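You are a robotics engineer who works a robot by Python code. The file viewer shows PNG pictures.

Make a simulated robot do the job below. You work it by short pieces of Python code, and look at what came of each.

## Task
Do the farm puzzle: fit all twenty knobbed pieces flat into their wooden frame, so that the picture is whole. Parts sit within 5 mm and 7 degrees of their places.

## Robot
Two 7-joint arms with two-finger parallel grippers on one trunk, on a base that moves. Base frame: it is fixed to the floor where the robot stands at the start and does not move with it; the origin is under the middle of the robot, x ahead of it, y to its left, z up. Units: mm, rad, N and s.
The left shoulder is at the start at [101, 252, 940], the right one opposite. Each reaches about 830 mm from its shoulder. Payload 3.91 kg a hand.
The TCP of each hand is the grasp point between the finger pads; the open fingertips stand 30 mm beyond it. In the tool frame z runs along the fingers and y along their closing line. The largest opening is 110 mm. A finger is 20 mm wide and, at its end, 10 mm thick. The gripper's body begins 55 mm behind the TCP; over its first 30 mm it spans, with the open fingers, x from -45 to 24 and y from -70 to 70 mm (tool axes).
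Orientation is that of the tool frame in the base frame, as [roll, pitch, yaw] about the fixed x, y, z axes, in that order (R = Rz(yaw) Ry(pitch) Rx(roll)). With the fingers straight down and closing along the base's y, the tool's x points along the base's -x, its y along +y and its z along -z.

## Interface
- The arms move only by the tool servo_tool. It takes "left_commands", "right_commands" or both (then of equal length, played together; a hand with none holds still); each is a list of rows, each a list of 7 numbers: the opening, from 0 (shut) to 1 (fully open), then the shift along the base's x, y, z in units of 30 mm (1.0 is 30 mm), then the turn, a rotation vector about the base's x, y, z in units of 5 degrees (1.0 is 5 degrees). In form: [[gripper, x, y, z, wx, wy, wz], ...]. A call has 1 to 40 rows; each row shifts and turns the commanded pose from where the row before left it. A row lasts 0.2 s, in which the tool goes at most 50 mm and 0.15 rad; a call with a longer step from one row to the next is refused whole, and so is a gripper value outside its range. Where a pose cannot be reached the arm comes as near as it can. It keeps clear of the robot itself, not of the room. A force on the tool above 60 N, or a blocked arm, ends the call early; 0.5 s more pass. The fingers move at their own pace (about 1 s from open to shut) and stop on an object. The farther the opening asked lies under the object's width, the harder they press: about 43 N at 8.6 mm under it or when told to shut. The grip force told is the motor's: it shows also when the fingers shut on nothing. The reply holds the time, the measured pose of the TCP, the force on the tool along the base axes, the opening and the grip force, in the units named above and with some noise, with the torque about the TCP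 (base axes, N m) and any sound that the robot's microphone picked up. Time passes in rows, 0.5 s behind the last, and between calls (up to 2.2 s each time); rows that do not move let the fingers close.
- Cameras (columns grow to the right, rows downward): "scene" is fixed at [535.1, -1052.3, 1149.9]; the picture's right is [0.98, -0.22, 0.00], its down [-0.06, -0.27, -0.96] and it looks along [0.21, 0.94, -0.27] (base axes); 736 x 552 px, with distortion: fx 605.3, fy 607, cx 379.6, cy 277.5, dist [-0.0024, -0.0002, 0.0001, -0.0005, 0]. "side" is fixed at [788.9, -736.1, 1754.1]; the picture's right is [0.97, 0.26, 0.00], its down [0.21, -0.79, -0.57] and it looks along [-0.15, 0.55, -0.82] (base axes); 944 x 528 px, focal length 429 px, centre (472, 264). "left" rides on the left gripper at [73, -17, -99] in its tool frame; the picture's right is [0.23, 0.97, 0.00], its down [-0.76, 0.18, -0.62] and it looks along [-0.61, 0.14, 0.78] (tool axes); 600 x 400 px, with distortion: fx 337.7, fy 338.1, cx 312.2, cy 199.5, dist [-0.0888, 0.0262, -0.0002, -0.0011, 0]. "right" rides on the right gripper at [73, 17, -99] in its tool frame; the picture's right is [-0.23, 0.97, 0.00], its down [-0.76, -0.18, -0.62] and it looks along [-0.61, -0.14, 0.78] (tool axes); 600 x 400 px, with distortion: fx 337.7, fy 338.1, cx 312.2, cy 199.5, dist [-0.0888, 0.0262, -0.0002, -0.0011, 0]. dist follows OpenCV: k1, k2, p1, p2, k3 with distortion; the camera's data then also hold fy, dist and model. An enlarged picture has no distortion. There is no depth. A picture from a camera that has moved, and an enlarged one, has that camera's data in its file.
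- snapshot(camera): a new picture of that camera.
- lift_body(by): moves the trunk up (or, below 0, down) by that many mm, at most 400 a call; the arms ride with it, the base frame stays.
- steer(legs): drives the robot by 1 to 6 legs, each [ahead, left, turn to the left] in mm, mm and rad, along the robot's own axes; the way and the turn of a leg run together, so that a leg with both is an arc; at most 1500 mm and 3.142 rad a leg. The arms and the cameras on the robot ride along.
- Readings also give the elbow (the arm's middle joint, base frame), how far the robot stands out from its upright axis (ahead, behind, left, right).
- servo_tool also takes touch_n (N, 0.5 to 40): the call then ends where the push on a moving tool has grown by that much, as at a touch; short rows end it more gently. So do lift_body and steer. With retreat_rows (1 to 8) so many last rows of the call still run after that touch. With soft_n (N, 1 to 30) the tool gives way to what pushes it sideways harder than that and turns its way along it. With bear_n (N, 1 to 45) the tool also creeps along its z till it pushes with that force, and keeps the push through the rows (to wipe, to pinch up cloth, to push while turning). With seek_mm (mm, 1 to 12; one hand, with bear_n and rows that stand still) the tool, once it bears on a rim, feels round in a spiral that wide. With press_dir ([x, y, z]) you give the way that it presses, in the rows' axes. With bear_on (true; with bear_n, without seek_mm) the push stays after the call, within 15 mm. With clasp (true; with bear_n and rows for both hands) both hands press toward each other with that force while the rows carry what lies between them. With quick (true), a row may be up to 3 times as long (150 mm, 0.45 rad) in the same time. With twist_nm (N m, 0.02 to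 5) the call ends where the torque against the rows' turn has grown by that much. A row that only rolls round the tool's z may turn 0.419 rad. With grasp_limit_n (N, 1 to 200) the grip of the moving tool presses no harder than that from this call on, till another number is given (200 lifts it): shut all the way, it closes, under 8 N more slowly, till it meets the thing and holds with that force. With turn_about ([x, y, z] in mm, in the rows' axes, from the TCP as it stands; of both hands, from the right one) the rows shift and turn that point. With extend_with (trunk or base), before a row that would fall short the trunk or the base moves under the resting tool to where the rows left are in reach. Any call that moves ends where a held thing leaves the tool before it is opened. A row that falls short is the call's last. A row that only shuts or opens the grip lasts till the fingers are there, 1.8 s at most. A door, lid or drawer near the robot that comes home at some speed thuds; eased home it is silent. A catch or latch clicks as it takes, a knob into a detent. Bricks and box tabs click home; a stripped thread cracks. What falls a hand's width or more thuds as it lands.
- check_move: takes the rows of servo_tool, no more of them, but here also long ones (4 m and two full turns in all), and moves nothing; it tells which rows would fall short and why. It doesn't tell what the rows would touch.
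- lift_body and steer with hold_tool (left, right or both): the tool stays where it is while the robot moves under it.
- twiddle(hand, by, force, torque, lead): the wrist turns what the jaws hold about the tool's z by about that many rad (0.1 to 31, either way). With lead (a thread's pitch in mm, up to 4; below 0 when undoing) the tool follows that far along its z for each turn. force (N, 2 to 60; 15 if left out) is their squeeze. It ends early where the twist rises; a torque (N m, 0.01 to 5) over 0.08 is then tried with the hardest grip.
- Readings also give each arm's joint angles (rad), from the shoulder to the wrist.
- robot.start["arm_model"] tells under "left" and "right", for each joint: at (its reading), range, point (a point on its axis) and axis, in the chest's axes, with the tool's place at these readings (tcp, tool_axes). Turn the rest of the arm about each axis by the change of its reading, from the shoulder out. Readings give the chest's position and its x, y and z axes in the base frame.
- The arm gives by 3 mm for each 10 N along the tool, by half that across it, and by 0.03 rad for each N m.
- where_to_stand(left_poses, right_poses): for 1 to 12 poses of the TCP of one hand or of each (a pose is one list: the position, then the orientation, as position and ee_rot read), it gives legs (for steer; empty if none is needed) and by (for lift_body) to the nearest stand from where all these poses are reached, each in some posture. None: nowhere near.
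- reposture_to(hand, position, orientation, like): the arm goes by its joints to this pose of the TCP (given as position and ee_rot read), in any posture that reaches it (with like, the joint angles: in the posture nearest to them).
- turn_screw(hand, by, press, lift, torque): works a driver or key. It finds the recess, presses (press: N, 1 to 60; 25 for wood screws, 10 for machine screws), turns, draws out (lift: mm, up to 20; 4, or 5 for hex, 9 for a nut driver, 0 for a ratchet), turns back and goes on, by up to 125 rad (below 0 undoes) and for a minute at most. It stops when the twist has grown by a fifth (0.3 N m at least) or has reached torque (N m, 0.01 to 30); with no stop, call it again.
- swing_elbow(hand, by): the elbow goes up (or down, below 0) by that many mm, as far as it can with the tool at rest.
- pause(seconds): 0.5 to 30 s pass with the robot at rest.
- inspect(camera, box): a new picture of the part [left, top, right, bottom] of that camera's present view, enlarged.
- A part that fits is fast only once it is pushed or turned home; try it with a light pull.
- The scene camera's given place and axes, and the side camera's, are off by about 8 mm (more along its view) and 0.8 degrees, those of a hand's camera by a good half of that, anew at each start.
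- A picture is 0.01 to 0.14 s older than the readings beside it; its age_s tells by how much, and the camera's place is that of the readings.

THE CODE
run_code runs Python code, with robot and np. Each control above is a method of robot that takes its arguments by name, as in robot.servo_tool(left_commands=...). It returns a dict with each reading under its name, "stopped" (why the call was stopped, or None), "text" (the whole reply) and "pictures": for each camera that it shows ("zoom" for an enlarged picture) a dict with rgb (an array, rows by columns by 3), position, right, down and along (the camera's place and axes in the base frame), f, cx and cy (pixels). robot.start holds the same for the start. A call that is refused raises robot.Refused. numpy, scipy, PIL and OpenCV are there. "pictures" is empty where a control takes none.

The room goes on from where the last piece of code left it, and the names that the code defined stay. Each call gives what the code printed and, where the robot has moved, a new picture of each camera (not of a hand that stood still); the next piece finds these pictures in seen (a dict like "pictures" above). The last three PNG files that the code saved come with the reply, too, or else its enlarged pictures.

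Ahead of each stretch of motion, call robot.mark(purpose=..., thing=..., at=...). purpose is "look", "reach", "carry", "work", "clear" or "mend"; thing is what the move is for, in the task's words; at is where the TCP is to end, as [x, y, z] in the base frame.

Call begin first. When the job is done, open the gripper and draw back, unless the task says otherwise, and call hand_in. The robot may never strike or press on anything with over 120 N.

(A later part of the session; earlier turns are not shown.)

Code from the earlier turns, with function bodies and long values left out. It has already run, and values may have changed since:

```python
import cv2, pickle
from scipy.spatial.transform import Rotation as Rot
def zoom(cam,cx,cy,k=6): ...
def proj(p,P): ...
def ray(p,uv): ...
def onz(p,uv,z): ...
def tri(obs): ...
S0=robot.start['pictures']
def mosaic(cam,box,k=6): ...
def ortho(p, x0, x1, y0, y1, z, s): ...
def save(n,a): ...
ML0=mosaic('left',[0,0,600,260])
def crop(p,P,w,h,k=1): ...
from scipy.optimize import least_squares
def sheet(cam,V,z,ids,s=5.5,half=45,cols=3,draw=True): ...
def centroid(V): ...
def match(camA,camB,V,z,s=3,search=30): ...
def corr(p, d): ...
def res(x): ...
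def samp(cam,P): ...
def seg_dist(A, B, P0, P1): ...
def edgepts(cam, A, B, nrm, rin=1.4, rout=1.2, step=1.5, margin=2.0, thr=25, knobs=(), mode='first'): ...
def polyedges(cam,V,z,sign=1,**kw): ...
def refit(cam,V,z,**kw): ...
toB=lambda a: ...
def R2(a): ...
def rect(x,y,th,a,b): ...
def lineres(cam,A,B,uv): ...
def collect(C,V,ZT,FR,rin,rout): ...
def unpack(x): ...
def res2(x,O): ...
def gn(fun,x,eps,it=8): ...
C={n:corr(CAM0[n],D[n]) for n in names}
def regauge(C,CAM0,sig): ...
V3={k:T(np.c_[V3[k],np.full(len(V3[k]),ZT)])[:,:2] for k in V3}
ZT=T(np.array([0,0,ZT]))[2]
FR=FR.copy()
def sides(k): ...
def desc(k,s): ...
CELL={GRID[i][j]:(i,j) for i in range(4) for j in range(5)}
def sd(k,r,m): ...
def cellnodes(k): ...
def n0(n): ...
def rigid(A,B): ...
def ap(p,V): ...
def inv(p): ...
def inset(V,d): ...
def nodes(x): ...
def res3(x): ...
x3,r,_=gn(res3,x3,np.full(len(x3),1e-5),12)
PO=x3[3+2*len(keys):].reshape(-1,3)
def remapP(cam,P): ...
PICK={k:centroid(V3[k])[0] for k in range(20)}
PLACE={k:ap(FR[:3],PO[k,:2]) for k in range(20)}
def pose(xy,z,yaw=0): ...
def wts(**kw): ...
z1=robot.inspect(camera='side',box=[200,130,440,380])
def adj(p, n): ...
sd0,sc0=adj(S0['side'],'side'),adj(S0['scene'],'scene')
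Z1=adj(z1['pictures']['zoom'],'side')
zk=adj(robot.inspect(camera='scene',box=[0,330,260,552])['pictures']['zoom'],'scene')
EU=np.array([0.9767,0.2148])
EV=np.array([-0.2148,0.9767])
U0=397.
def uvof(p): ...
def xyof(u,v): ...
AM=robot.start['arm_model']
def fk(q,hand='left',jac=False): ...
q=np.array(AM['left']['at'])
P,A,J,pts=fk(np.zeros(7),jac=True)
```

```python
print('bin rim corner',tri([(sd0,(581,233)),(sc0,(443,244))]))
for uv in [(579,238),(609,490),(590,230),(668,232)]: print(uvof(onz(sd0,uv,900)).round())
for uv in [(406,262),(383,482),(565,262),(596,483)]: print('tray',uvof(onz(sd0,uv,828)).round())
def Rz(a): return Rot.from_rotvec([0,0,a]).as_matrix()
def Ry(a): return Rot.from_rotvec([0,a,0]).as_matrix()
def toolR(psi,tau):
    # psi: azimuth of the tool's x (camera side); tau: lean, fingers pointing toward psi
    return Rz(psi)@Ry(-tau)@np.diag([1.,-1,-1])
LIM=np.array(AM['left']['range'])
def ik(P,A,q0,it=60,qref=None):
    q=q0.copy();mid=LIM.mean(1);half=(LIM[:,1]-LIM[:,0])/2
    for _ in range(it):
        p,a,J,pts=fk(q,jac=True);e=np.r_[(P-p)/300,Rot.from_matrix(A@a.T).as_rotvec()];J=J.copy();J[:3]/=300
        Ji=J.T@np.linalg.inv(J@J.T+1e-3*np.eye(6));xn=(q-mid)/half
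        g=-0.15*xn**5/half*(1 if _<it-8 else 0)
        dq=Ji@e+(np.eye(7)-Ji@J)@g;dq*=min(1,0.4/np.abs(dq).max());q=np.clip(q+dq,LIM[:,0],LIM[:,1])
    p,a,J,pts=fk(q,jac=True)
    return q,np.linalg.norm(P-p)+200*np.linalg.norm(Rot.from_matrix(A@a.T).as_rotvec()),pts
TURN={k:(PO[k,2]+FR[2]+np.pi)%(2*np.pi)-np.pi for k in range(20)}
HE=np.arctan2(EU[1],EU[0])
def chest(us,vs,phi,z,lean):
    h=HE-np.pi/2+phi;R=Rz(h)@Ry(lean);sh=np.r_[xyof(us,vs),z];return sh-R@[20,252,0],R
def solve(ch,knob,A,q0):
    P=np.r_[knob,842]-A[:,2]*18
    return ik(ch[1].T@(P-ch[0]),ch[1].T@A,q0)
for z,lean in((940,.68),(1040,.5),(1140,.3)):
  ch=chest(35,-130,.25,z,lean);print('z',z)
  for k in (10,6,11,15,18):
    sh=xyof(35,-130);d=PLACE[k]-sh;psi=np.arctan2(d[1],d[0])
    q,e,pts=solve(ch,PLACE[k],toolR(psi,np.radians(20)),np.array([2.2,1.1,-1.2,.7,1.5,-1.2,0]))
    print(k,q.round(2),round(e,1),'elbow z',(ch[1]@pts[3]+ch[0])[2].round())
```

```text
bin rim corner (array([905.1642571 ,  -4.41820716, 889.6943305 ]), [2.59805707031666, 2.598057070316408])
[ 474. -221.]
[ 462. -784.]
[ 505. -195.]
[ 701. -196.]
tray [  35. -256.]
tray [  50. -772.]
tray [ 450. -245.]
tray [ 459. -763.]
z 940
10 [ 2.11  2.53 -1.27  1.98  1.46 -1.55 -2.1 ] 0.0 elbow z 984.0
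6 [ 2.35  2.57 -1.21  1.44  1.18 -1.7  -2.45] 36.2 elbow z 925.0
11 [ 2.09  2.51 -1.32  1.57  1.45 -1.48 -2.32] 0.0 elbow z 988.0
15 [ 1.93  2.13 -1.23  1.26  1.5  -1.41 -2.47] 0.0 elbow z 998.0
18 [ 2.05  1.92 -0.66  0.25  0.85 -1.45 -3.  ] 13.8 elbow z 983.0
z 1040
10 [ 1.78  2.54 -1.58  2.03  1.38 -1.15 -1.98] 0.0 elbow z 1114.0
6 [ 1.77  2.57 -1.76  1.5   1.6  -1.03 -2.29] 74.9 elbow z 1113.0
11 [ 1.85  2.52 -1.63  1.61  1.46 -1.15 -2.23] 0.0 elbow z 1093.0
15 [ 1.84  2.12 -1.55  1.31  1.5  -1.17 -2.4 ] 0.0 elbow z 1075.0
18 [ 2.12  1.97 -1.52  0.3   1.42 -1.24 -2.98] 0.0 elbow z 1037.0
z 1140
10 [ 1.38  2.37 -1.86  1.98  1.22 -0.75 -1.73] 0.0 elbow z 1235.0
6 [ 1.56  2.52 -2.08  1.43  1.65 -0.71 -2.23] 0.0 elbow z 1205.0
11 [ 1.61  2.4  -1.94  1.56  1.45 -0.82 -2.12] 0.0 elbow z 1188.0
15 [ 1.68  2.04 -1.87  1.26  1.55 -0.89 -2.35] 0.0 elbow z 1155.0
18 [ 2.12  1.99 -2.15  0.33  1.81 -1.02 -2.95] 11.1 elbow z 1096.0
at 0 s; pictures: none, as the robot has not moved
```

```python
LOG=[]
def keep(r):
    global ST
    ST={k:v for k,v in r.items() if k!='pictures'}; LOG.append(ST); return r
def leg_to(xy,h):
    x,y,h0=ST['robot x, y, heading'];th=h-h0;d=R2(-h0)@(np.array(xy)-[x,y])
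    M=np.eye(2) if abs(th)<1e-4 else np.array([[np.sin(th),-(1-np.cos(th))],[1-np.cos(th),np.sin(th)]])/th
    return [float(v) for v in np.linalg.solve(M,d)]+[float(th)]
keep(robot.start)
robot.mark(purpose='reach',thing='the sun piece',at=[float(PICK[18][0]),float(PICK[18][1]),860.])
r=keep(robot.lift_body(by=130)); print(r['text'])
HD=HE-np.pi/2+np.radians(15)
lg=leg_to(xyof(-315,-68),HD);print(lg)
r=keep(robot.steer(legs=[lg])); print(r['text'])
```

```text
clock: 2.1
left_position: [433.0, -7.9, 1200.8]
left_ee_rot: [3.14, -0.002, -3.14]
left_ft_force: [0.4, 1.0, 0.3]
left_wrist_torque: [0.01, 0.01, 0.02]
left_opening: 110.0
left_grip_force: 0.2
left_joint angles: [2.677, 0.098, -1.281, 1.293, 2.054, -2.011, 1.389]
left_elbow: [355.1, 255.8, 1248.4]
right_position: [400.4, -297.3, 1209.1]
right_ee_rot: [-3.141, -0.002, 3.14]
right_ft_force: [-0.2, 0.0, 0.2]
right_wrist_torque: [-0.03, 0.02, 0.0]
right_opening: 110.0
right_grip_force: 0.1
right_joint angles: [0.386, 2.438, 0.677, 1.709, 2.484, -1.735, 0.607]
right_elbow: [145.9, -451.2, 1324.1]
trunk travel left (down, up): [-330.0, 184.0]
robot x, y, heading: [-1.9, 1.9, -0.0]
stands out: [478.0, 310.0, 328.0, 534.0]
chest position: [60.6, -0.8, 1077.9]
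chest axes: [[0.8483, 0.0, -0.5295], [0.0, 1.0, 0.0001], [0.5295, 0.0, 0.8483]]
[114.48746955577906, 7.210780989321092, -1.0925189027498292]
clock: 5.3
left_position: [292.7, -435.1, 1202.5]
left_ee_rot: [3.139, 0.002, 2.058]
left_ft_force: [0.4, -0.5, 0.2]
left_wrist_torque: [-0.03, 0.01, 0.05]
left_opening: 110.0
left_grip_force: 0.1
left_joint angles: [2.679, 0.096, -1.281, 1.292, 2.054, -2.011, 1.388]
left_elbow: [488.5, -246.0, 1250.4]
right_position: [20.5, -542.3, 1209.2]
right_ee_rot: [-3.141, -0.002, 2.055]
right_ft_force: [-0.5, 0.6, 0.2]
right_wrist_torque: [-0.02, 0.01, 0.01]
right_opening: 110.0
right_grip_force: 0.1
right_joint angles: [0.387, 2.438, 0.679, 1.707, 2.485, -1.735, 0.607]
right_elbow: [-236.4, -391.3, 1323.9]
trunk travel left (down, up): [-330.0, 184.0]
robot x, y, heading: [97.8, -51.1, -1.086]
stands out: [478.0, 311.0, 328.0, 534.0]
chest position: [124.3, -102.2, 1077.9]
chest axes: [[0.3968, -0.75, -0.5291], [0.8839, 0.4677, -0.0001], [0.2476, -0.4676, 0.8485]]
at 5 s; pictures: scene, right, left, side
```

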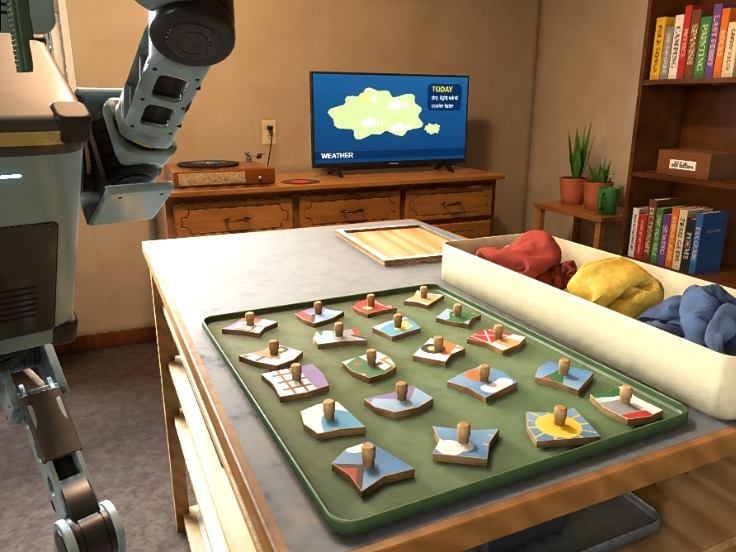

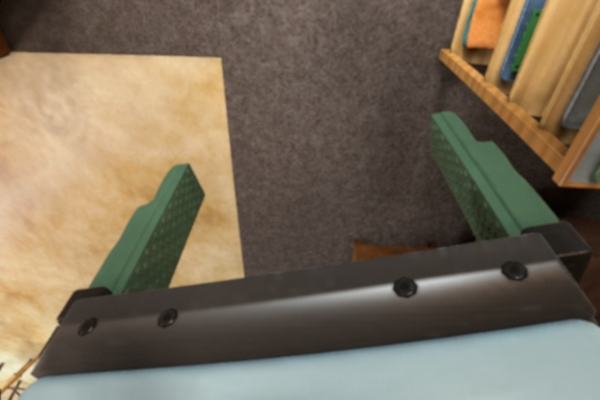

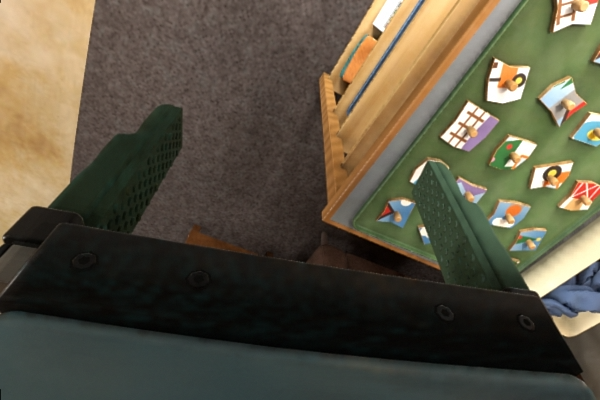

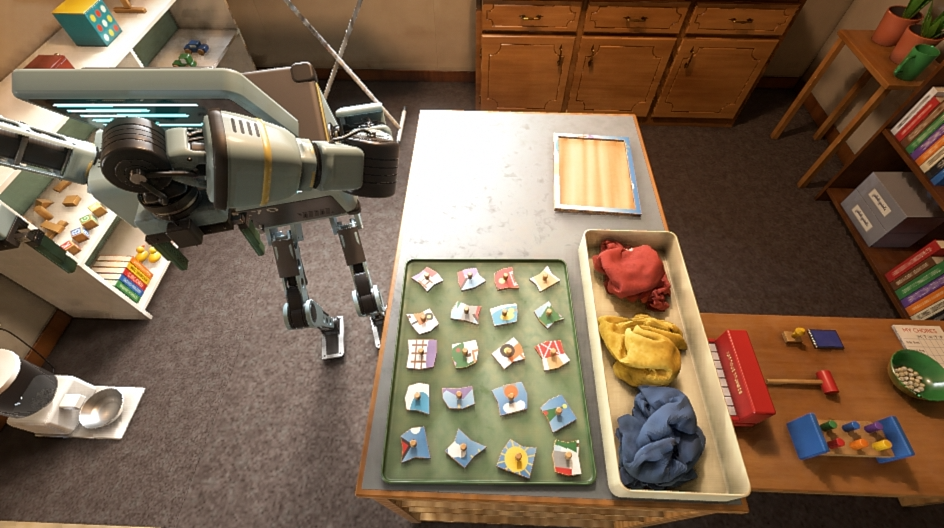

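```python
sc=adj(seen['scene'],'scene');sdp=adj(seen['side'],'side')
def atv(p,uv,v):
    d=ray(p,uv);t=(v-p['position'][:2]@EV)/(d[:2]@EV);P=p['position']+t*d;return np.r_[uvof(P),P[2]].round()
print('axis',uvof(np.array(ST['robot x, y, heading'])))
for v in(-200,-100,0,100): print(v,'hip',atv(sc,(78,322),v),'torso',atv(sc,(80,230),v),'knee',atv(sc,(124,540),v),'thigh',atv(sc,(70,390),v),'guard',atv(sc,(170,190),v),atv(sc,(150,220),v))
for v in(200,300,380): print('table leg',atv(sc,(176,525),v),atv(sc,(152,290),v))
ML1=mosaic('left',[330,0,600,270]); ML1st=dict(ST)
zk=adj(robot.inspect(camera='scene',box=[0,200,330,552])['pictures']['zoom'],'scene')
z1=adj(robot.inspect(camera='side',box=[230,90,450,380])['pictures']['zoom'],'side')
save('o1.png',zk['rgb']);save('o2.png',z1['rgb'])
```

```text
axis [-312.45502  -70.91681]
-200 hip [-135. -200.  832.] torso [-116. -200.  967.] knee [-112. -200.  444.] thigh [-158. -200.  727.] guard [  10. -200. 1017.] [ -22. -200.  974.]
-100 hip [-138. -100.  799.] torso [-117. -100.  948.] knee [-113. -100.  370.] thigh [-164. -100.  683.] guard [  22. -100. 1003.] [ -13. -100.  956.]
0 hip [-141.   -0.  765.] torso [-119.   -0.  930.] knee [-114.    0.  295.] thigh [-170.   -0.  639.] guard [ 34.  -0. 989.] [ -4.  -0. 938.]
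100 hip [-145.  100.  732.] torso [-120.  100.  911.] knee [-115.  100.  221.] thigh [-176.  100.  595.] guard [ 46. 100. 976.] [  4. 100. 920.]
table leg [  2. 200. 148.] [  2. 200. 749.]
table leg [ 10. 300.  74.] [ 10. 300. 720.]
table leg [ 16. 380.  15.] [ 17. 380. 696.]
at 5 s; pictures: o1.png, o2.png
```

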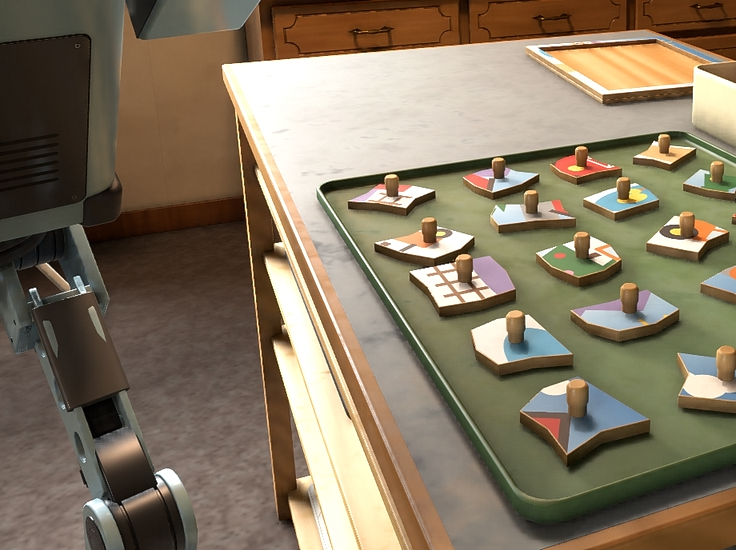

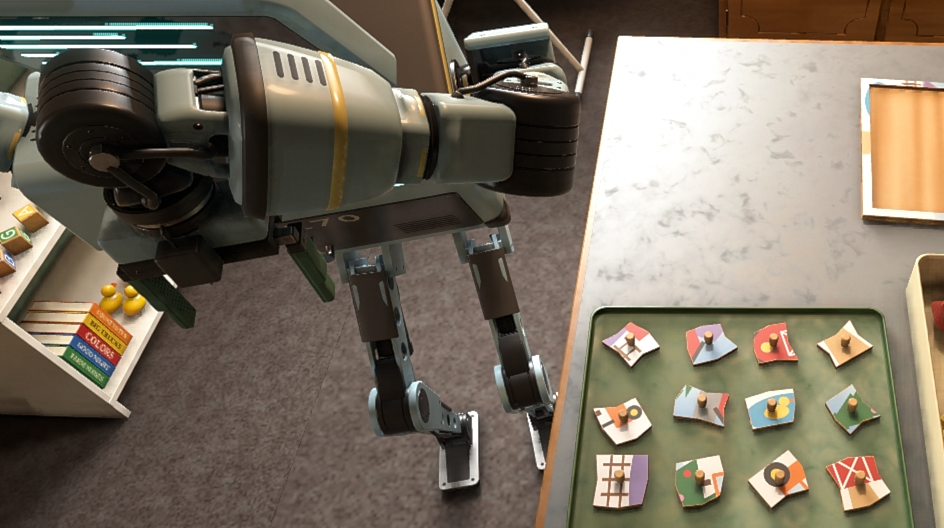

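```python
HD=HE-np.pi/2+np.radians(13)
robot.mark(purpose='reach',thing='the sun piece',at=[float(PICK[18][0]),float(PICK[18][1]),860.])
lg=leg_to(xyof(-224,-66),HD);print(lg)
r=keep(robot.steer(legs=[lg])); print(r['text'])
def shoulder(): 
    return np.array(ST['chest position'])+np.array(ST['chest axes']).T@[20,252,0]
print(uvof(np.array(ST['robot x, y, heading'])),uvof(shoulder()),shoulder())
ML2=mosaic('left',[0,0,600,400]); ML2st=dict(ST)
def toolpose(st,hand='left'):
    return np.array(st[hand+'_position']),Rot.from_euler('xyz',st[hand+'_ee_rot']).as_matrix()
for M,st in((ML0,LOG[0]),(ML1,ML1st),(ML2,ML2st)):
    P,A=toolpose(st);print((A.T@(M['position']-P)).round(2),(A.T@np.c_[M['right'],M['down'],M['along']]).T.round(4).tolist())
P,A=toolpose(ML2st)
save('o1.png',np.hstack([crop(ML2,P+A@[0,-58,20],750,900,1.5),crop(ML2,P+A@[0,58,20],750,900,1.5)]))
```

```text
[16.921218296214967, 86.97742278220258, -0.041425487789715554]
clock: 9.0
left_position: [330.8, -425.7, 1201.0]
left_ee_rot: [3.139, -0.002, 2.039]
left_ft_force: [-0.7, -0.6, -0.1]
left_wrist_torque: [0.02, -0.01, 0.03]
left_opening: 110.0
left_grip_force: 0.0
left_joint angles: [2.679, 0.098, -1.281, 1.292, 2.054, -2.011, 1.388]
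left_elbow: [531.9, -240.2, 1249.4]
right_position: [57.2, -528.1, 1207.3]
right_ee_rot: [-3.141, -0.001, 2.034]
right_ft_force: [-0.5, 0.3, 0.1]
right_wrist_torque: [0.01, -0.04, 0.0]
right_opening: 110.0
right_grip_force: 0.0
right_joint angles: [0.387, 2.438, 0.679, 1.707, 2.485, -1.735, 0.607]
right_elbow: [-194.5, -371.0, 1325.2]
trunk travel left (down, up): [-330.0, 184.0]
robot x, y, heading: [140.2, -37.4, -1.104]
stands out: [478.0, 311.0, 328.0, 534.0]
chest position: [169.4, -90.5, 1077.5]
chest axes: [[0.3808, -0.7581, -0.5294], [0.8936, 0.4489, 0.0], [0.2376, -0.4731, 0.8484]]
stops so far: 1
stopped in leg 1: the robot was blocked (the scanner: something stands in the base's way); the commanded pose is now the measured one
[-268.10018  -66.64354] [ -2.56555472 -79.106284  ] [ 402.2032    7.4608 1066.912 ]
[  73.71  -17.92 -100.59] [[0.2287, 0.9735, 0.0003], [-0.7623, 0.1793, -0.6219], [-0.6055, 0.142, 0.7831]]
[ 72.2  -17.63 -99.59] [[0.228, 0.9736, 0.0009], [-0.7643, 0.1795, -0.6194], [-0.6032, 0.1405, 0.7851]]
[  72.73  -17.75 -100.3 ] [[0.2263, 0.974, 0.0011], [-0.7614, 0.1776, -0.6235], [-0.6075, 0.1402, 0.7819]]
at 9 s; pictures: scene, right, left, side, o1.png
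```

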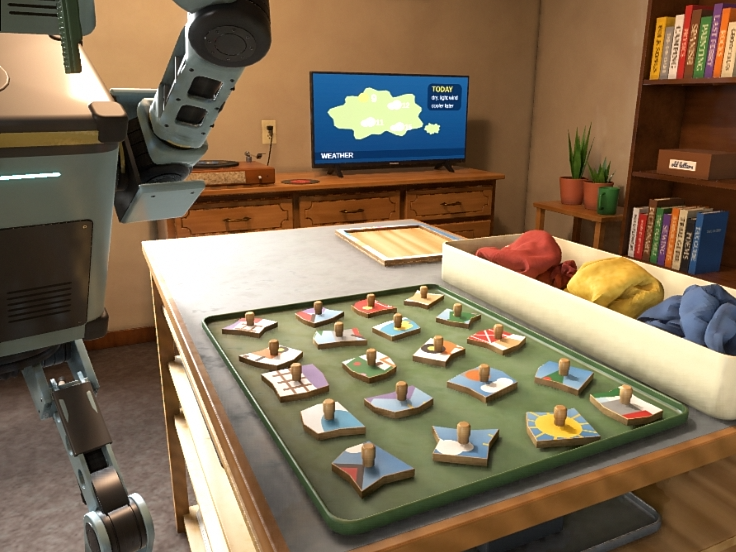

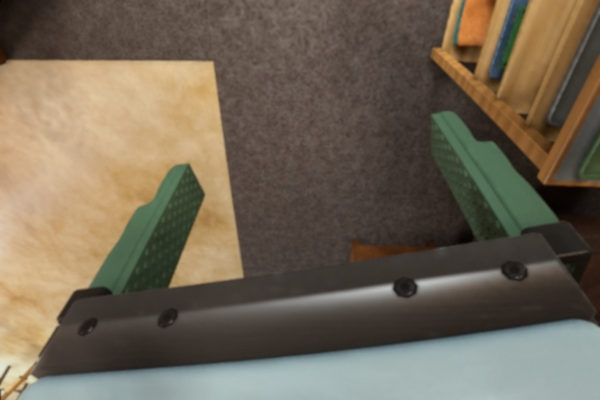

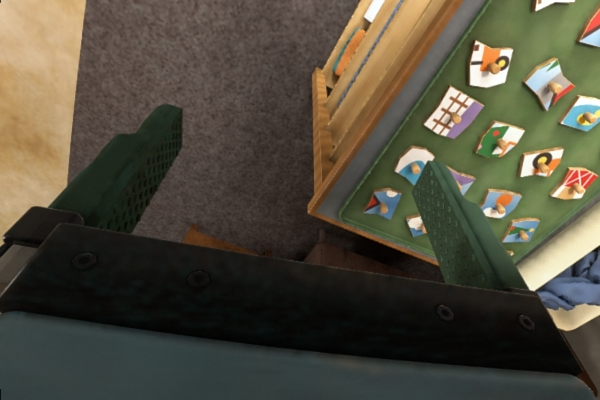

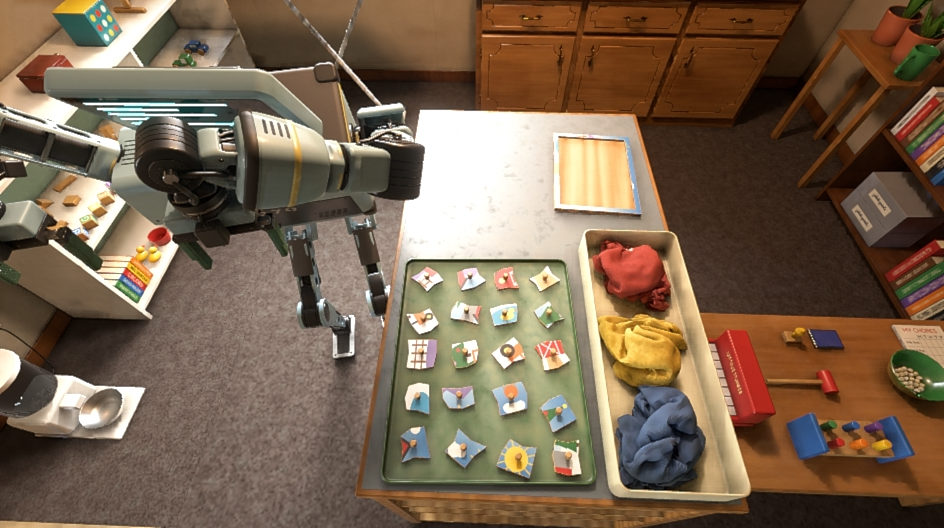

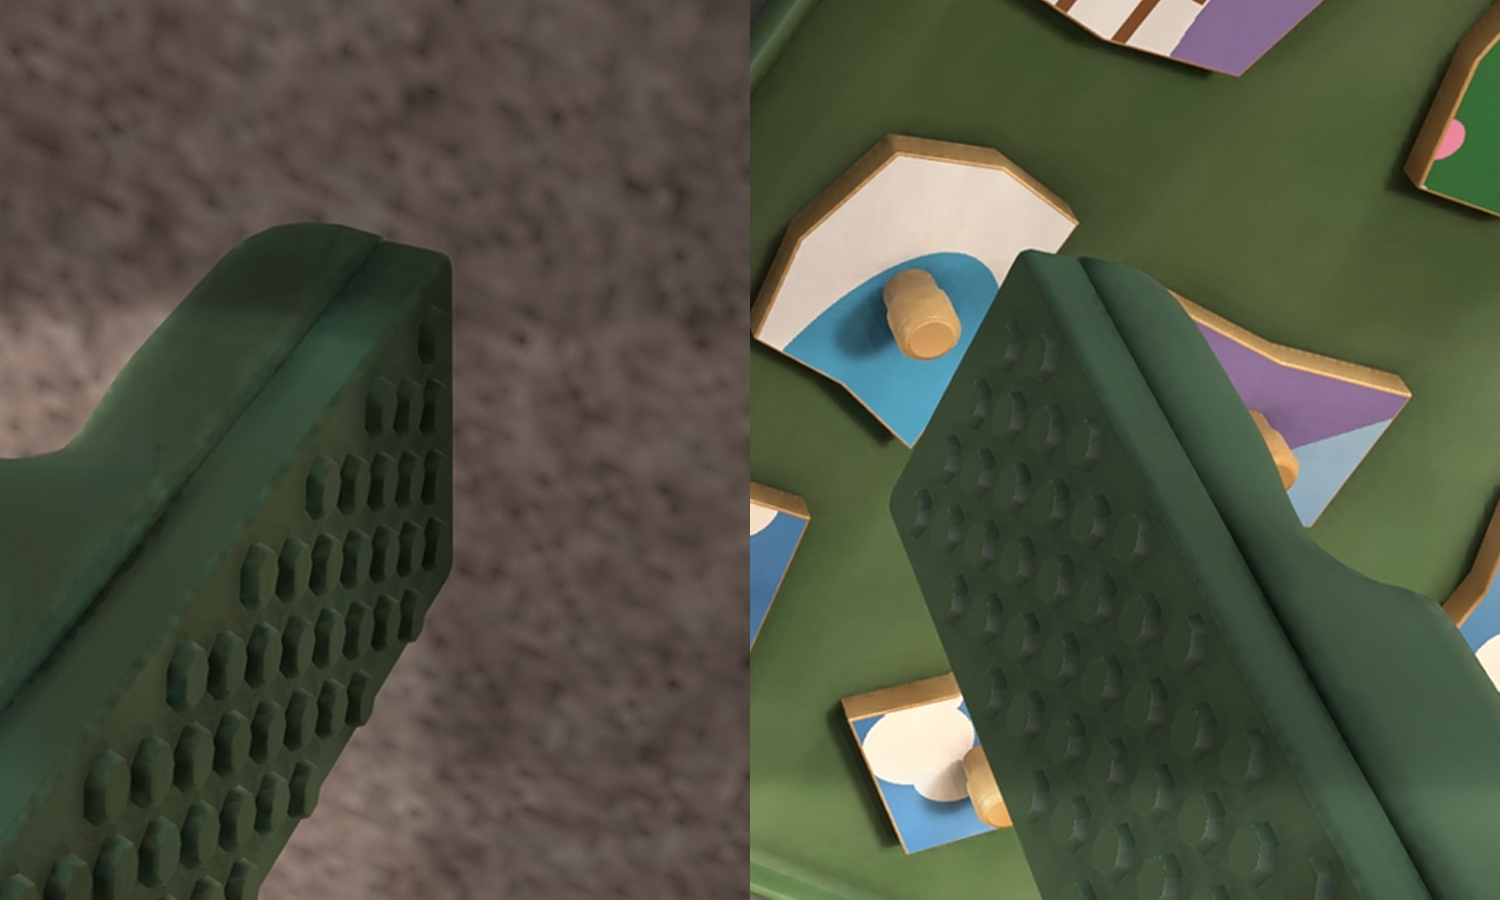

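```python
def chestpose(st=None):
    st=st or ST;A=np.array(st['chest axes']).T;U,_,Vt=np.linalg.svd(A);return np.array(st['chest position']),U@Vt
GZ=23.;KH=14.
def tcp_for(xy,ztop,A): return np.r_[xy,ztop+KH]-A[:,2]*GZ
def body_pts(P,A):
    L=[[x,y,z] for x in(-45,0,24) for y in(-70,-35,0,35,70) for z in(-55,-85)]+[[x,y,z] for x in(-55,0,55) for y in(-60,0,60) for z in(-110,-150,-190)]+[[90,y,-99] for y in(-40,0)]
    return P+np.array(L)@A.T
def bin_clear(P,A):
    Q=body_pts(P,A);u=Q[:,:2]@EU-U0;v=Q[:,:2]@EV
    d1=np.linalg.norm(np.c_[np.maximum(462-u,0),np.maximum(v+185,0),np.maximum(Q[:,2]-893,0)],axis=1)
    d2=np.linalg.norm(np.c_[np.maximum(485-u,0),np.maximum(v+215,0),np.maximum(Q[:,2]-935,0)],axis=1)
    return min(d1.min(),d2.min())
def options(k,s):
    sh=np.r_[xyof(-3,s),1067];out=[]
    for tau in(0,10,15,20,25,30):
        for dp in range(-90,91,10):
            psi=HE+np.radians(dp);A=toolR(psi,np.radians(tau));B=toolR(psi-TURN[k],np.radians(tau))
            Pp=tcp_for(PLACE[k],FR[7],A);Pk=tcp_for(PICK[k],ZT,B)
            d1=np.linalg.norm(Pp-190*A[:,2]-sh);d2=np.linalg.norm(Pk-190*B[:,2]-sh)
            if bin_clear(Pk,B)>25 and d2>300: out.append((round(max(d1,d2)),tau,dp,round(d1),round(d2)))
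    return out
for k in [18,17,16,14,15,13,1,2,5,7,8,0,11,19,9,6,12,3,4,10]:
    print(k,CELL[k],round(np.degrees(TURN[k])),[min(options(k,s),default=None) for s in(-79,-130,-190)])
```

```text
18 (3, 4) 104 [(619, 30, 20, 619, 617), (641, 30, 30, 641, 567), (671, 30, 30, 671, 516)]
17 (3, 3) 122 [(593, 30, 20, 593, 573), (612, 30, 20, 612, 527), (638, 30, 30, 638, 463)]
16 (3, 2) -21 [(610, 30, -30, 610, 606), (605, 30, -10, 605, 592), (611, 30, 20, 611, 582)]
14 (3, 1) 70 [(551, 30, 10, 551, 500), (563, 30, 10, 563, 456), (580, 30, 20, 580, 407)]
15 (3, 0) -32 [(601, 30, -50, 592, 601), (586, 30, -30, 575, 586), (570, 30, -10, 570, 570)]
13 (2, 4) 77 [(574, 30, 30, 574, 464), (598, 30, 30, 598, 416), (629, 30, 30, 629, 359)]
1 (2, 3) 65 [(651, 0, -90, 651, 302), (701, 25, -80, 701, 304), (758, 30, -90, 758, 310)]
2 (2, 2) 161 [(522, 30, 10, 522, 425), (538, 30, 20, 538, 393), (562, 30, 20, 562, 382)]
5 (2, 1) 100 [(502, 30, 0, 502, 307), (535, 30, -20, 535, 308), (592, 30, -40, 592, 314)]
7 (2, 0) 138 [(557, 30, 70, 557, 420), (555, 30, 70, 555, 396), (559, 30, 70, 559, 374)]
8 (1, 4) -6 [(527, 30, 30, 527, 491), (553, 30, 30, 553, 440), (587, 30, 30, 587, 381)]
0 (1, 3) -140 [(493, 30, 20, 493, 329), (529, 30, 0, 529, 303), None]
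11 (1, 2) -110 [(580, 0, -90, 574, 580), (574, 25, -50, 574, 572), (607, 30, -50, 607, 533)]
19 (1, 1) -178 [(759, 0, 0, 558, 759), (717, 0, 0, 572, 717), (668, 0, 0, 592, 668)]
9 (1, 0) 162 [(447, 30, 30, 447, 442), (444, 30, 10, 444, 440), (459, 30, 20, 459, 380)]
6 (0, 4) -108 [(511, 25, 60, 510, 511), (510, 30, 30, 510, 506), (546, 30, 40, 546, 468)]
12 (0, 3) 171 [(466, 30, 50, 458, 466), (471, 30, 30, 471, 451), (505, 30, 30, 505, 398)]
3 (0, 2) -127 [(517, 15, -60, 517, 462), (542, 15, -60, 542, 434), (572, 0, -90, 572, 410)]
4 (0, 1) 144 [(404, 30, 10, 404, 322), (436, 30, -10, 436, 317), (496, 30, -30, 496, 305)]
10 (0, 0) 47 [(413, 30, -10, 389, 413), (393, 30, 10, 393, 376), (410, 30, 20, 410, 335)]
at 9 s; pictures: none, as the robot has not moved
```

```python
for M in(ML0,ML1,ML2): print(M['position'],M['right'],M['down'],M['along'])
def Rc(p):
    A=np.c_[p['right'],p['down'],p['along']];U,_,Vt=np.linalg.svd(A);return U@Vt
def withpose(p,pos,R):
    q=dict(p);q['position']=np.array(pos,float);q['right'],q['down'],q['along']=R[:,0],R[:,1],R[:,2];return q
# nominal mount
MP=np.array([73.,-17.2,-99.4]);MR=Rc(dict(right=[0.2287,0.9735,0.],down=[-0.7623,0.179,-0.6219],along=[-0.6055,0.1422,0.783]))
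P,A=toolpose(ML2st)
ul=proj(ML2,P+A@[0,-58,20]);ur=proj(ML2,P+A@[0,58,20])
fl=lambda u:ul+(np.array(u)-[375,450])/1.5; fr=lambda u:ur+(np.array(u)-[375+750,450])/1.5
FING=dict(cam={a:ML2[a] for a in('f','cx','cy')},
 pts=[([10,-55.4,30],fl((452,253))),([-10,-55.4,30],fl((452,574))),([10,55.4,30],fr((1024,247))),([-10,55.4,30],fr((887,503)))])
def fres(d):
    cam=withpose(FING['cam'],MP+d[:3],Rot.from_rotvec(d[3:]).as_matrix()@MR)
    return np.concatenate([(proj(cam,np.array(X,float))-uv)/4 for X,uv in FING['pts']])
s=least_squares(lambda d:np.r_[fres(d),d[:3]/3,d[3:]/.005],np.zeros(6));print(s.x.round(4),fres(s.x).round(1))
HE0=s.x
# PnP on piece outlines
def pnp(cam,polys,sched=((3,3),(1.4,1.2),(.8,.6)),occl=None,prior=(20,.03),step=2.0):
    cam=dict(cam);samp(cam,np.zeros((1,3)));c0=cam;d=np.zeros(6)
    for rin,rout in sched:
        c=corr(c0,d);As=[];Bs=[];U=[]
        for V,z,sg,kn in polys:
            for i,(s_,t,uv) in enumerate(polyedges(c,V,z,sign=sg,rin=rin,rout=rout,knobs=kn,step=step,mode='first' if rin<2 else 'max')):
                if len(uv)==0: continue
                if occl is not None: uv=uv[~occl(uv)]
                As+=[np.r_[V[i],z]]*len(uv);Bs+=[np.r_[V[(i+1)%len(V)],z]]*len(uv);U+=list(uv)
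        As,Bs,U=map(np.array,(As,Bs,U))
        ppm=c['f']/np.linalg.norm(As-c['position'],axis=1)
        f=lambda d:np.r_[lineres(corr(c0,d),As,Bs,U)/ppm/(0.12*rin),d[:3]/prior[0],d[3:]/prior[1]]
        s=least_squares(f,d,loss='cauchy',x_scale=[1,1,1,.003,.003,.003]);d=s.x
    e=s.fun[:-6]*0.12*rin
    return corr(c0,d),d,len(U),float(np.median(np.abs(e))),s.jac
def traypolys(ids): return [(V3[k],ZT,1,[(np.r_[PICK[k],ZT],np.r_[PICK[k],ZT+21])]) for k in ids]
def coarse(cam,ids):
    out=[]
    for k in ids:
        c,d,q=match(C['side'],cam,V3[k],ZT,s=2,search=20);out.append((k,d.round(1),round(float(q),2)))
    return out
print(coarse(ML1,[0,1,4,5,8,9,10,14,15,16]));print(coarse(ML2,[4,5,8,9,10,14,15,16]))
```

```text
[ 358.6  -25.1 1171.2] [-2.293e-01  9.734e-01 -9.000e-04] [0.7622 0.1801 0.6218] [ 0.6054  0.1419 -0.7832]
[ 243.  -379.5 1301.9] [0.7536 0.6573 0.0012] [ 0.5144 -0.591   0.6214] [ 0.4091 -0.4677 -0.7835]
[ 282.  -369.1 1301.4] [0.7671 0.6415 0.0019] [ 0.5012 -0.6012  0.6224] [ 0.4004 -0.4765 -0.7827]
[ 3.9727e+00  1.4158e+00 -2.9833e+00 -7.0000e-04  1.0000e-04 -1.2000e-03] [-0.2 -0.4  0.2  0.5  0.3 -0.8 -0.2  0.8]
[(0, array([-8., -7.]), 0.46), (1, array([-14., -10.]), 0.05), (4, array([-7.5, -6. ]), 0.91), (5, array([-8.5, -6.5]), 0.87), (8, array([-7.5, -5.5]), 0.92), (9, array([-8., -6.]), 0.91), (10, array([-8.5, -6. ]), 0.92), (14, array([-8. , -5.5]), 0.83), (15, array([-8.5, -5.5]), 0.75), (16, array([-7. , -5.5]), 0.75)]
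[(4, array([-7.5, -6. ]), 0.92), (5, array([-8. , -6.5]), 0.89), (8, array([-7., -6.]), 0.91), (9, array([-7.5, -6. ]), 0.91), (10, array([-8., -6.]), 0.92), (14, array([-7.5, -6. ]), 0.81), (15, array([-7.5, -6. ]), 0.76), (16, array([-7., -6.]), 0.83)]
at 9 s; pictures: none, as the robot has not moved
```

```python
def init_by_match(cam,ids,ref=None):
    U=[];X=[]
    for k in ids:
        c,d,q=match(C['side'],cam,V3[k],ZT,s=2,search=20)
        if q>0.68: U.append(proj(cam,np.r_[c+d,ZT]));X.append(np.r_[c,ZT])
    U,X=np.array(U),np.array(X)
    s=least_squares(lambda d:np.r_[((proj(corr(cam,d),X)-U)/2).ravel(),d[:3]/8,d[3:]/.008],np.zeros(6),x_scale=[1,1,1,.003,.003,.003])
    return corr(cam,s.x)
VIEWS=[]
def addview(M,c,jac,d):
    VIEWS.append(dict(p0=M['position'].copy(),R0=Rc(M),p=c['position'].copy(),R=Rc(c),H=jac.T@jac))
for M,ids in((ML0,[0,4]),(ML1,[4,5,8,9,10,14,15,16]),(ML2,[4,5,8,9,10,14,15,16])):
    c0=init_by_match(M,ids) if M is not ML0 else withpose(M,C['left']['position'],Rc(C['left']))
    c,d,n,e,J=pnp(c0,traypolys(ids),sched=((1.4,1.2),(.9,.7),(.7,.5)))
    print((c['position']-M['position']).round(2),Rot.from_matrix(Rc(c)@Rc(M).T).as_rotvec().round(4),n,round(e,3),np.sqrt(np.diag(np.linalg.inv(J.T@J))).round(4))
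    addview(M,c,J,d)
def toolfromcam(p0,R0):
    A=R0@MR.T;return p0-A@MP,A
WC=np.array([700,-200,830.])
def m2w(g,P): return (P-WC)@Rot.from_rotvec(g[3:6]).as_matrix().T*(1+g[6])+WC+g[:3]
def w2m(g,P): return (P-WC-g[:3])/(1+g[6])@Rot.from_rotvec(g[3:6]).as_matrix()+WC
def handeye(views,x0=None,sp=.5,sr=.002):
    def f(x):
        d,g=x[:6],x[6:];r=[fres(d),d[:3]/4,d[3:]/.006,g[:3]/6,g[3:5]/.001,g[5:6]/.006,g[6:]/.006]
        Rg=Rot.from_rotvec(g[3:6]).as_matrix()
        for v in views:
            P,A=toolfromcam(v['p0'],v['R0']);p=P+A@(MP+d[:3]);R=A@Rot.from_rotvec(d[3:]).as_matrix()@MR
            e=np.r_[w2m(g,p)-v['p'],Rot.from_matrix(Rg.T@R@v['R'].T).as_rotvec()]
            if 'L' not in v: v['L']=np.linalg.cholesky(np.linalg.inv(4*np.linalg.inv(v['H'])+np.diag([sp**2]*3+[sr**2]*3))).T
            r.append(v['L']@e)
        return np.concatenate(r)
    s=least_squares(f,np.zeros(13) if x0 is None else x0,x_scale=[1,1,1,.003,.003,.003]*2+[.003],loss='soft_l1')
    print('mount',s.x[:3].round(2),s.x[3:6].round(4),'world',s.x[6:9].round(2),s.x[9:].round(4),'cost',round(s.cost,1),'sd',np.sqrt(np.diag(np.linalg.inv(s.jac.T@s.jac))).round(4))
    return s.x,s.fun
HX,rr=handeye(VIEWS);print(rr.round(1))
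```

```text
[-2.46 -1.74  3.49] [ 0.0168 -0.0095  0.0047] 163 0.118 [3.961e-01 2.909e-01 2.809e-01 8.000e-04 1.000e-03 3.000e-04]
[5.5  3.24 0.72] [ 0.0054 -0.002  -0.0003] 768 0.115 [4.180e-02 1.107e-01 1.164e-01 2.000e-04 1.000e-04 1.000e-04]
[6.48 4.86 1.94] [ 0.0031  0.0008 -0.0005] 760 0.14 [3.660e-02 1.038e-01 8.800e-02 2.000e-04 1.000e-04 1.000e-04]
mount [ 3.85  1.52 -3.19] [-0.002   0.0015  0.0019] world [-4.35 -1.17 -0.2 ] [-0.0012  0.     -0.0026  0.0032] cost 15.3 sd [4.1030e-01 3.4130e-01 4.7320e-01 1.9000e-03 2.1000e-03 2.1000e-03
 1.3622e+00 8.8480e-01 1.4632e+00 1.5000e-03 1.0000e-03 2.0000e-03
 2.8000e-03]
[-0.4 -0.   0.2  0.9  0.1 -1.5 -0.2  0.2  1.   0.4 -0.8 -0.3  0.3  0.3
 -0.7 -0.2 -0.  -1.2  0.  -0.4  0.5  0.5  0.1 -0.5 -4.2  3.8 -1.9  0.5
  1.5  1.6 -0.9  0.4  0.5 -1.4 -1.3 -0.5  0.2 -1.   0.6]
at 9 s; pictures: none, as the robot has not moved
```

```python
def handcam(p,HXv=None):
    x=HX if HXv is None else HXv
    P,A=toolfromcam(p['position'],Rc(p));Rg=Rot.from_rotvec(x[9:12]).as_matrix()
    return withpose(p,w2m(x[6:],P+A@(MP+x[:3])),Rg.T@A@Rot.from_rotvec(x[3:6]).as_matrix()@MR)
def overlay(cam,polys,c,half,z,s):
    im=ortho(cam,c[0]-half[0],c[0]+half[0],c[1]-half[1],c[1]+half[1],z,s).copy()
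    for V,zz,col in polys:
        Q=onz(cam,proj(cam,np.c_[V,np.full(len(V),zz)]),z)
        pts=np.c_[(Q[:,0]-c[0]+half[0])*s-.5,(c[1]+half[1]-Q[:,1])*s-.5]
        cv2.polylines(im,[np.round(pts*16).astype(np.int32)],True,col,1,cv2.LINE_AA,4)
    return im
c=withpose(ML0,VIEWS[0]['p'],VIEWS[0]['R'])
save('o1.png',np.hstack([overlay(c,[(V3[k],ZT,(0,255,255))],PICK[k],(45,45),ZT,8) for k in(0,4)]))
c=withpose(ML2,VIEWS[2]['p'],VIEWS[2]['R'])
save('o2.png',np.hstack([overlay(c,[(V3[k],ZT,(0,255,255))],PICK[k],(45,45),ZT,8) for k in(8,14)]))
# tile consistency
a=zoom('left',530,60,6);b=zoom('left',490,80,6);print({k:a[k] for k in a if k!='rgb'},a['rgb'].shape,b['f'],b['cx'],b['cy'])
sc_=a['f']/b['f'];M=np.array([[sc_,0,(0.5-b['cx'])*sc_+a['cx']-0.5],[0,sc_,(0.5-b['cy'])*sc_+a['cy']-0.5]])
bw=cv2.warpAffine(b['rgb'],M,(600,400))
g=lambda im:cv2.cvtColor(im,cv2.COLOR_RGB2GRAY).astype(np.float32)
print(cv2.phaseCorrelate(g(a['rgb'])[150:390,10:330],g(bw)[150:390,10:330]))
save('o3.png',np.hstack([a['rgb'],bw]))
```

```text
{'position': array([ 282. , -369.1, 1301.4]), 'right': array([0.7671, 0.6415, 0.0019]), 'down': array([ 0.5012, -0.6012,  0.6224]), 'along': array([ 0.4004, -0.4765, -0.7827]), 'f': 1776.1, 'cx': -909.6, 'cy': 970.5, 'age_s': 0.101} (396, 600, 3) 1823.7 -702.0 869.4
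((-0.11406430553506652, -0.019444681831586763), 1.0028070518374443)
Traceback (most recent call last):
  File "code24", line 23, in <module>
    save('o3.png',np.hstack([a['rgb'],bw]))
                  ~~~~~~~~~^^^^^^^^^^^^^^^
ValueError: all the input array dimensions except for the concatenation axis must match exactly, but along dimension 0, the array at index 0 has size 396 and the array at index 1 has size 400
at 9 s; pictures: o1.png, o2.png
```

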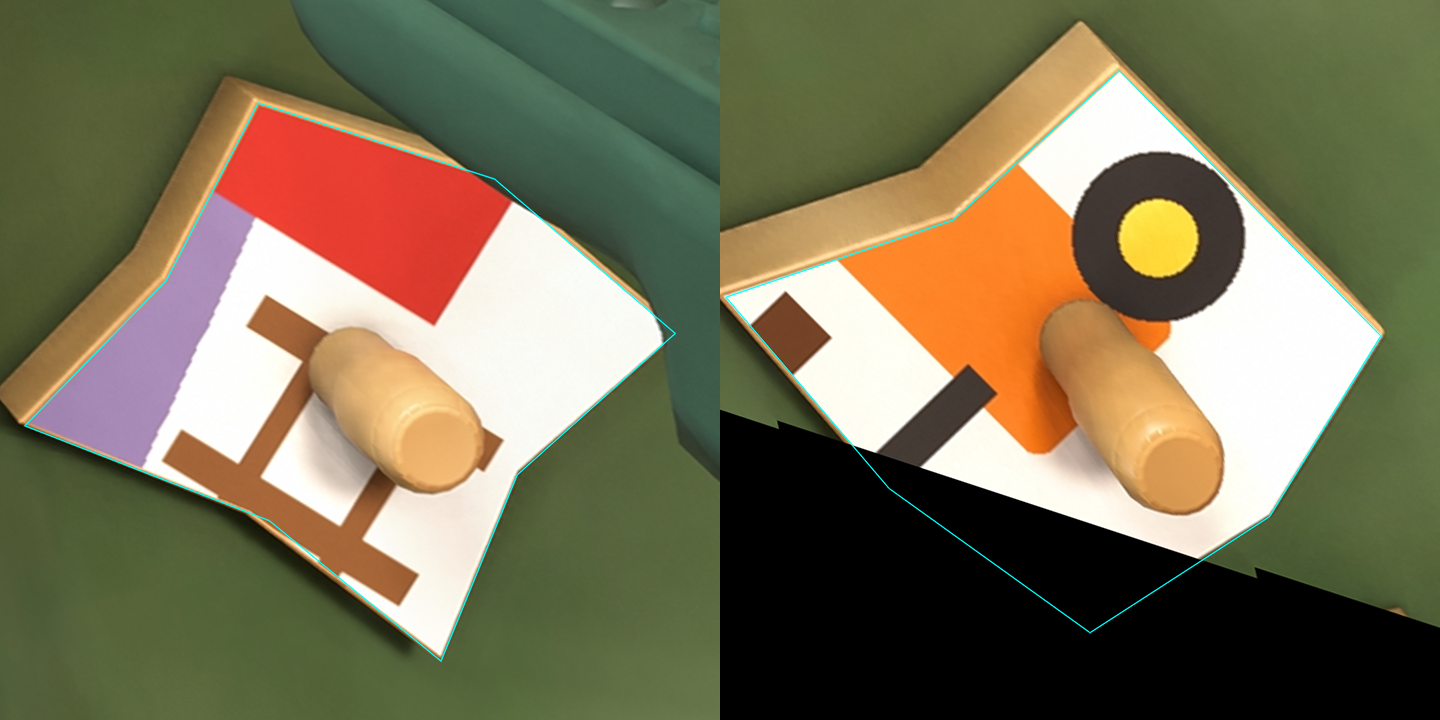

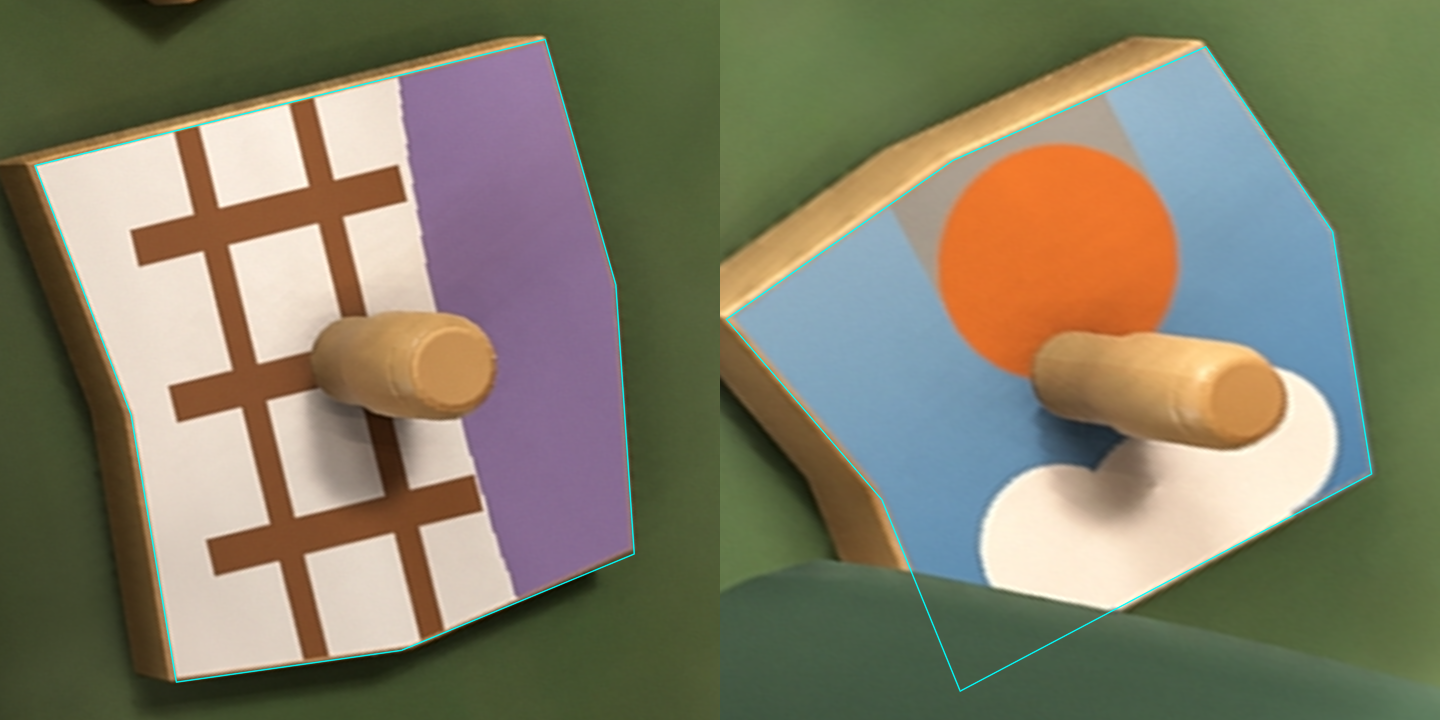

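View /workdir/runs/start0/o1.png

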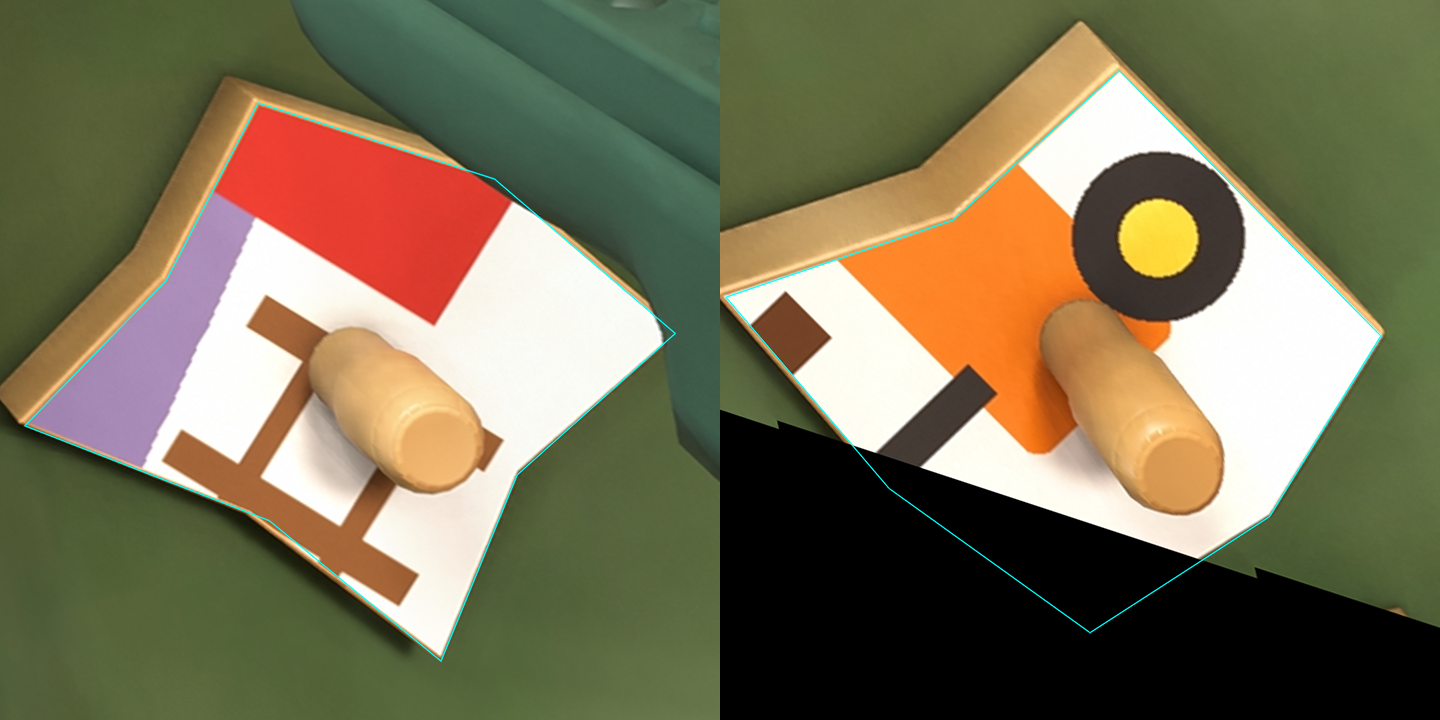

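```python
VIEWS[0]['H']=VIEWS[0]['H']/100;VIEWS[0].pop('L',None)
HX,rr=handeye(VIEWS)
def ikw(P,A,q0,st=None):
    c,R=chestpose(st);q,e,pts=ik(R.T@(P-c),R.T@A,np.array(q0,float));return q,e,pts@R.T+c
def mw(xy,z): return m2w(HX[6:],np.r_[xy,z])
def pickpose(k,tau,dp,h=0):
    B=toolR(HE+np.radians(dp)-TURN[k],np.radians(tau));K=mw(PICK[k],ZT);return tcp_for(K[:2],K[2]+h,B),B
def placepose(k,tau,dp,h=0):
    A=toolR(HE+np.radians(dp),np.radians(tau));K=mw(PLACE[k],FR[7]);return tcp_for(K[:2],K[2]+h,A),A
q0=[2.2,1.1,-1.3,.7,-1.6,1.0,0.3]
for k,tau,dp in[(18,30,20),(17,30,20),(16,30,-25),(14,25,10),(15,30,-45),(13,25,25),(2,25,10),(5,25,0),(8,25,20),(0,25,20),(9,20,10),(6,20,30),(12,20,30),(4,20,10),(10,20,0)]:
    q1,e1,p1=ikw(*pickpose(k,tau,dp),q0);q2,e2,p2=ikw(*placepose(k,tau,dp),q0)
    print(k,'pick',q1.round(2),round(e1),p1[3].round(),'place',q2.round(2),round(e2),p2[3].round())
```

```text
mount [ 3.59  1.23 -3.17] [-0.0022  0.0028 -0.0008] world [-8.11 -0.84  3.15] [-0.0003  0.0001  0.0009 -0.0032] cost 7.1 sd [3.9110e-01 3.8810e-01 4.7120e-01 1.8000e-03 1.9000e-03 2.3000e-03
 1.6168e+00 1.1527e+00 1.7722e+00 1.0000e-03 1.0000e-03 2.5000e-03
 3.4000e-03]
18 pick [ 2.01  0.64 -1.44  0.82 -1.71  1.03  0.05] 0 [ 686. -167. 1038.] place [ 2.04  2.14 -1.76  0.83 -1.56  0.92  0.42] 0 [ 596.  279. 1075.]
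17 pick [ 1.98  0.7  -1.42  1.17 -1.69  1.05 -0.01] 0 [ 696. -148. 1031.] place [ 1.92  2.15 -1.74  1.05 -1.63  0.9   0.68] 0 [ 595.  279. 1095.]
16 pick [ 2.13  0.11 -1.75  0.8  -1.93  1.63  1.94] 0 [ 560. -287. 1064.] place [ 2.06  2.17 -1.72  0.98 -1.22  0.93 -0.4 ] 0 [ 590.  284. 1074.]
14 pick [ 2.02  0.98 -1.5   1.5  -1.95  1.25  0.86] 0 [ 728.  -64. 1047.] place [ 1.83  2.08 -1.62  1.23 -1.62  0.99  0.73] 0 [ 616.  261. 1106.]
15 pick [ 2.1   0.69 -1.66  0.91 -2.04  1.37  1.41] 0 [ 694. -155. 1057.] place [ 1.96  2.07 -1.68  1.12 -1.11  0.91 -0.56] 0 [ 616.  263. 1087.]
13 pick [ 2.08  0.83 -1.59  1.69 -2.03  1.4   1.33] 0 [ 714. -113. 1055.] place [ 1.95  2.28 -1.74  1.08 -1.57  0.99  0.61] 0 [ 558.  301. 1096.]
2 pick [ 1.71  1.81 -1.33  1.96 -1.12  1.22 -1.26] 0 [ 678.  194. 1094.] place [ 1.85  2.28 -1.68  1.4  -1.61  0.94  0.7 ] 0 [ 560.  298. 1118.]
5 pick [ 1.81  1.56 -1.36  2.33 -1.81  1.09  0.4 ] 0 [ 714.  128. 1063.] place [ 1.83  2.25 -1.64  1.51 -1.63  0.92  0.67] 0 [ 570.  292. 1120.]
8 pick [ 2.29  0.56 -1.88  1.71 -1.57  1.75  2.88] 0 [ 671. -187. 1107.] place [ 1.86  2.47 -1.77  1.36 -1.54  0.89  0.63] 0 [ 503.  320. 1125.]
0 pick [ 1.8   1.44 -1.33  2.33 -1.24  1.42 -1.32] 0 [ 726.   90. 1050.] place [ 1.79  2.45 -1.73  1.55 -1.64  0.89  0.87] 0 [ 510.  315. 1141.]
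9 pick [ 1.92  1.14 -1.37  1.7  -1.4   1.35 -0.8 ] 0 [ 735.  -10. 1039.] place [ 1.78  2.25 -1.56  1.74 -1.72  1.09  1.09] 0 [ 573.  287. 1131.]
6 pick [ 2.54  1.17 -2.19  1.55 -1.14  1.56  3.  ] 199 [ 733.   11. 1111.] place [ 1.73  2.56 -1.81  1.52 -1.46  0.9   0.84] 0 [ 479.  318. 1162.]
12 pick [ 2.    0.78 -1.44  1.53 -1.53  1.28 -0.41] 0 [ 708. -125. 1037.] place [ 1.72  2.54 -1.74  1.69 -1.59  0.95  1.06] 0 [ 485.  316. 1166.]
4 pick [ 1.88  1.26 -1.37  2.27 -1.65  1.24 -0.01] 0 [ 734.   31. 1041.] place [ 1.77  2.46 -1.64  1.88 -1.69  1.    1.01] 0 [ 509.  313. 1151.]
10 pick [ 2.01  1.2  -1.49  1.82 -1.94  1.41  1.16] 0 [ 736.   10. 1051.] place [ 1.78  2.41 -1.59  1.96 -1.73  1.02  0.98] 0 [ 525.  309. 1144.]
at 9 s; pictures: none, as the robot has not moved
```

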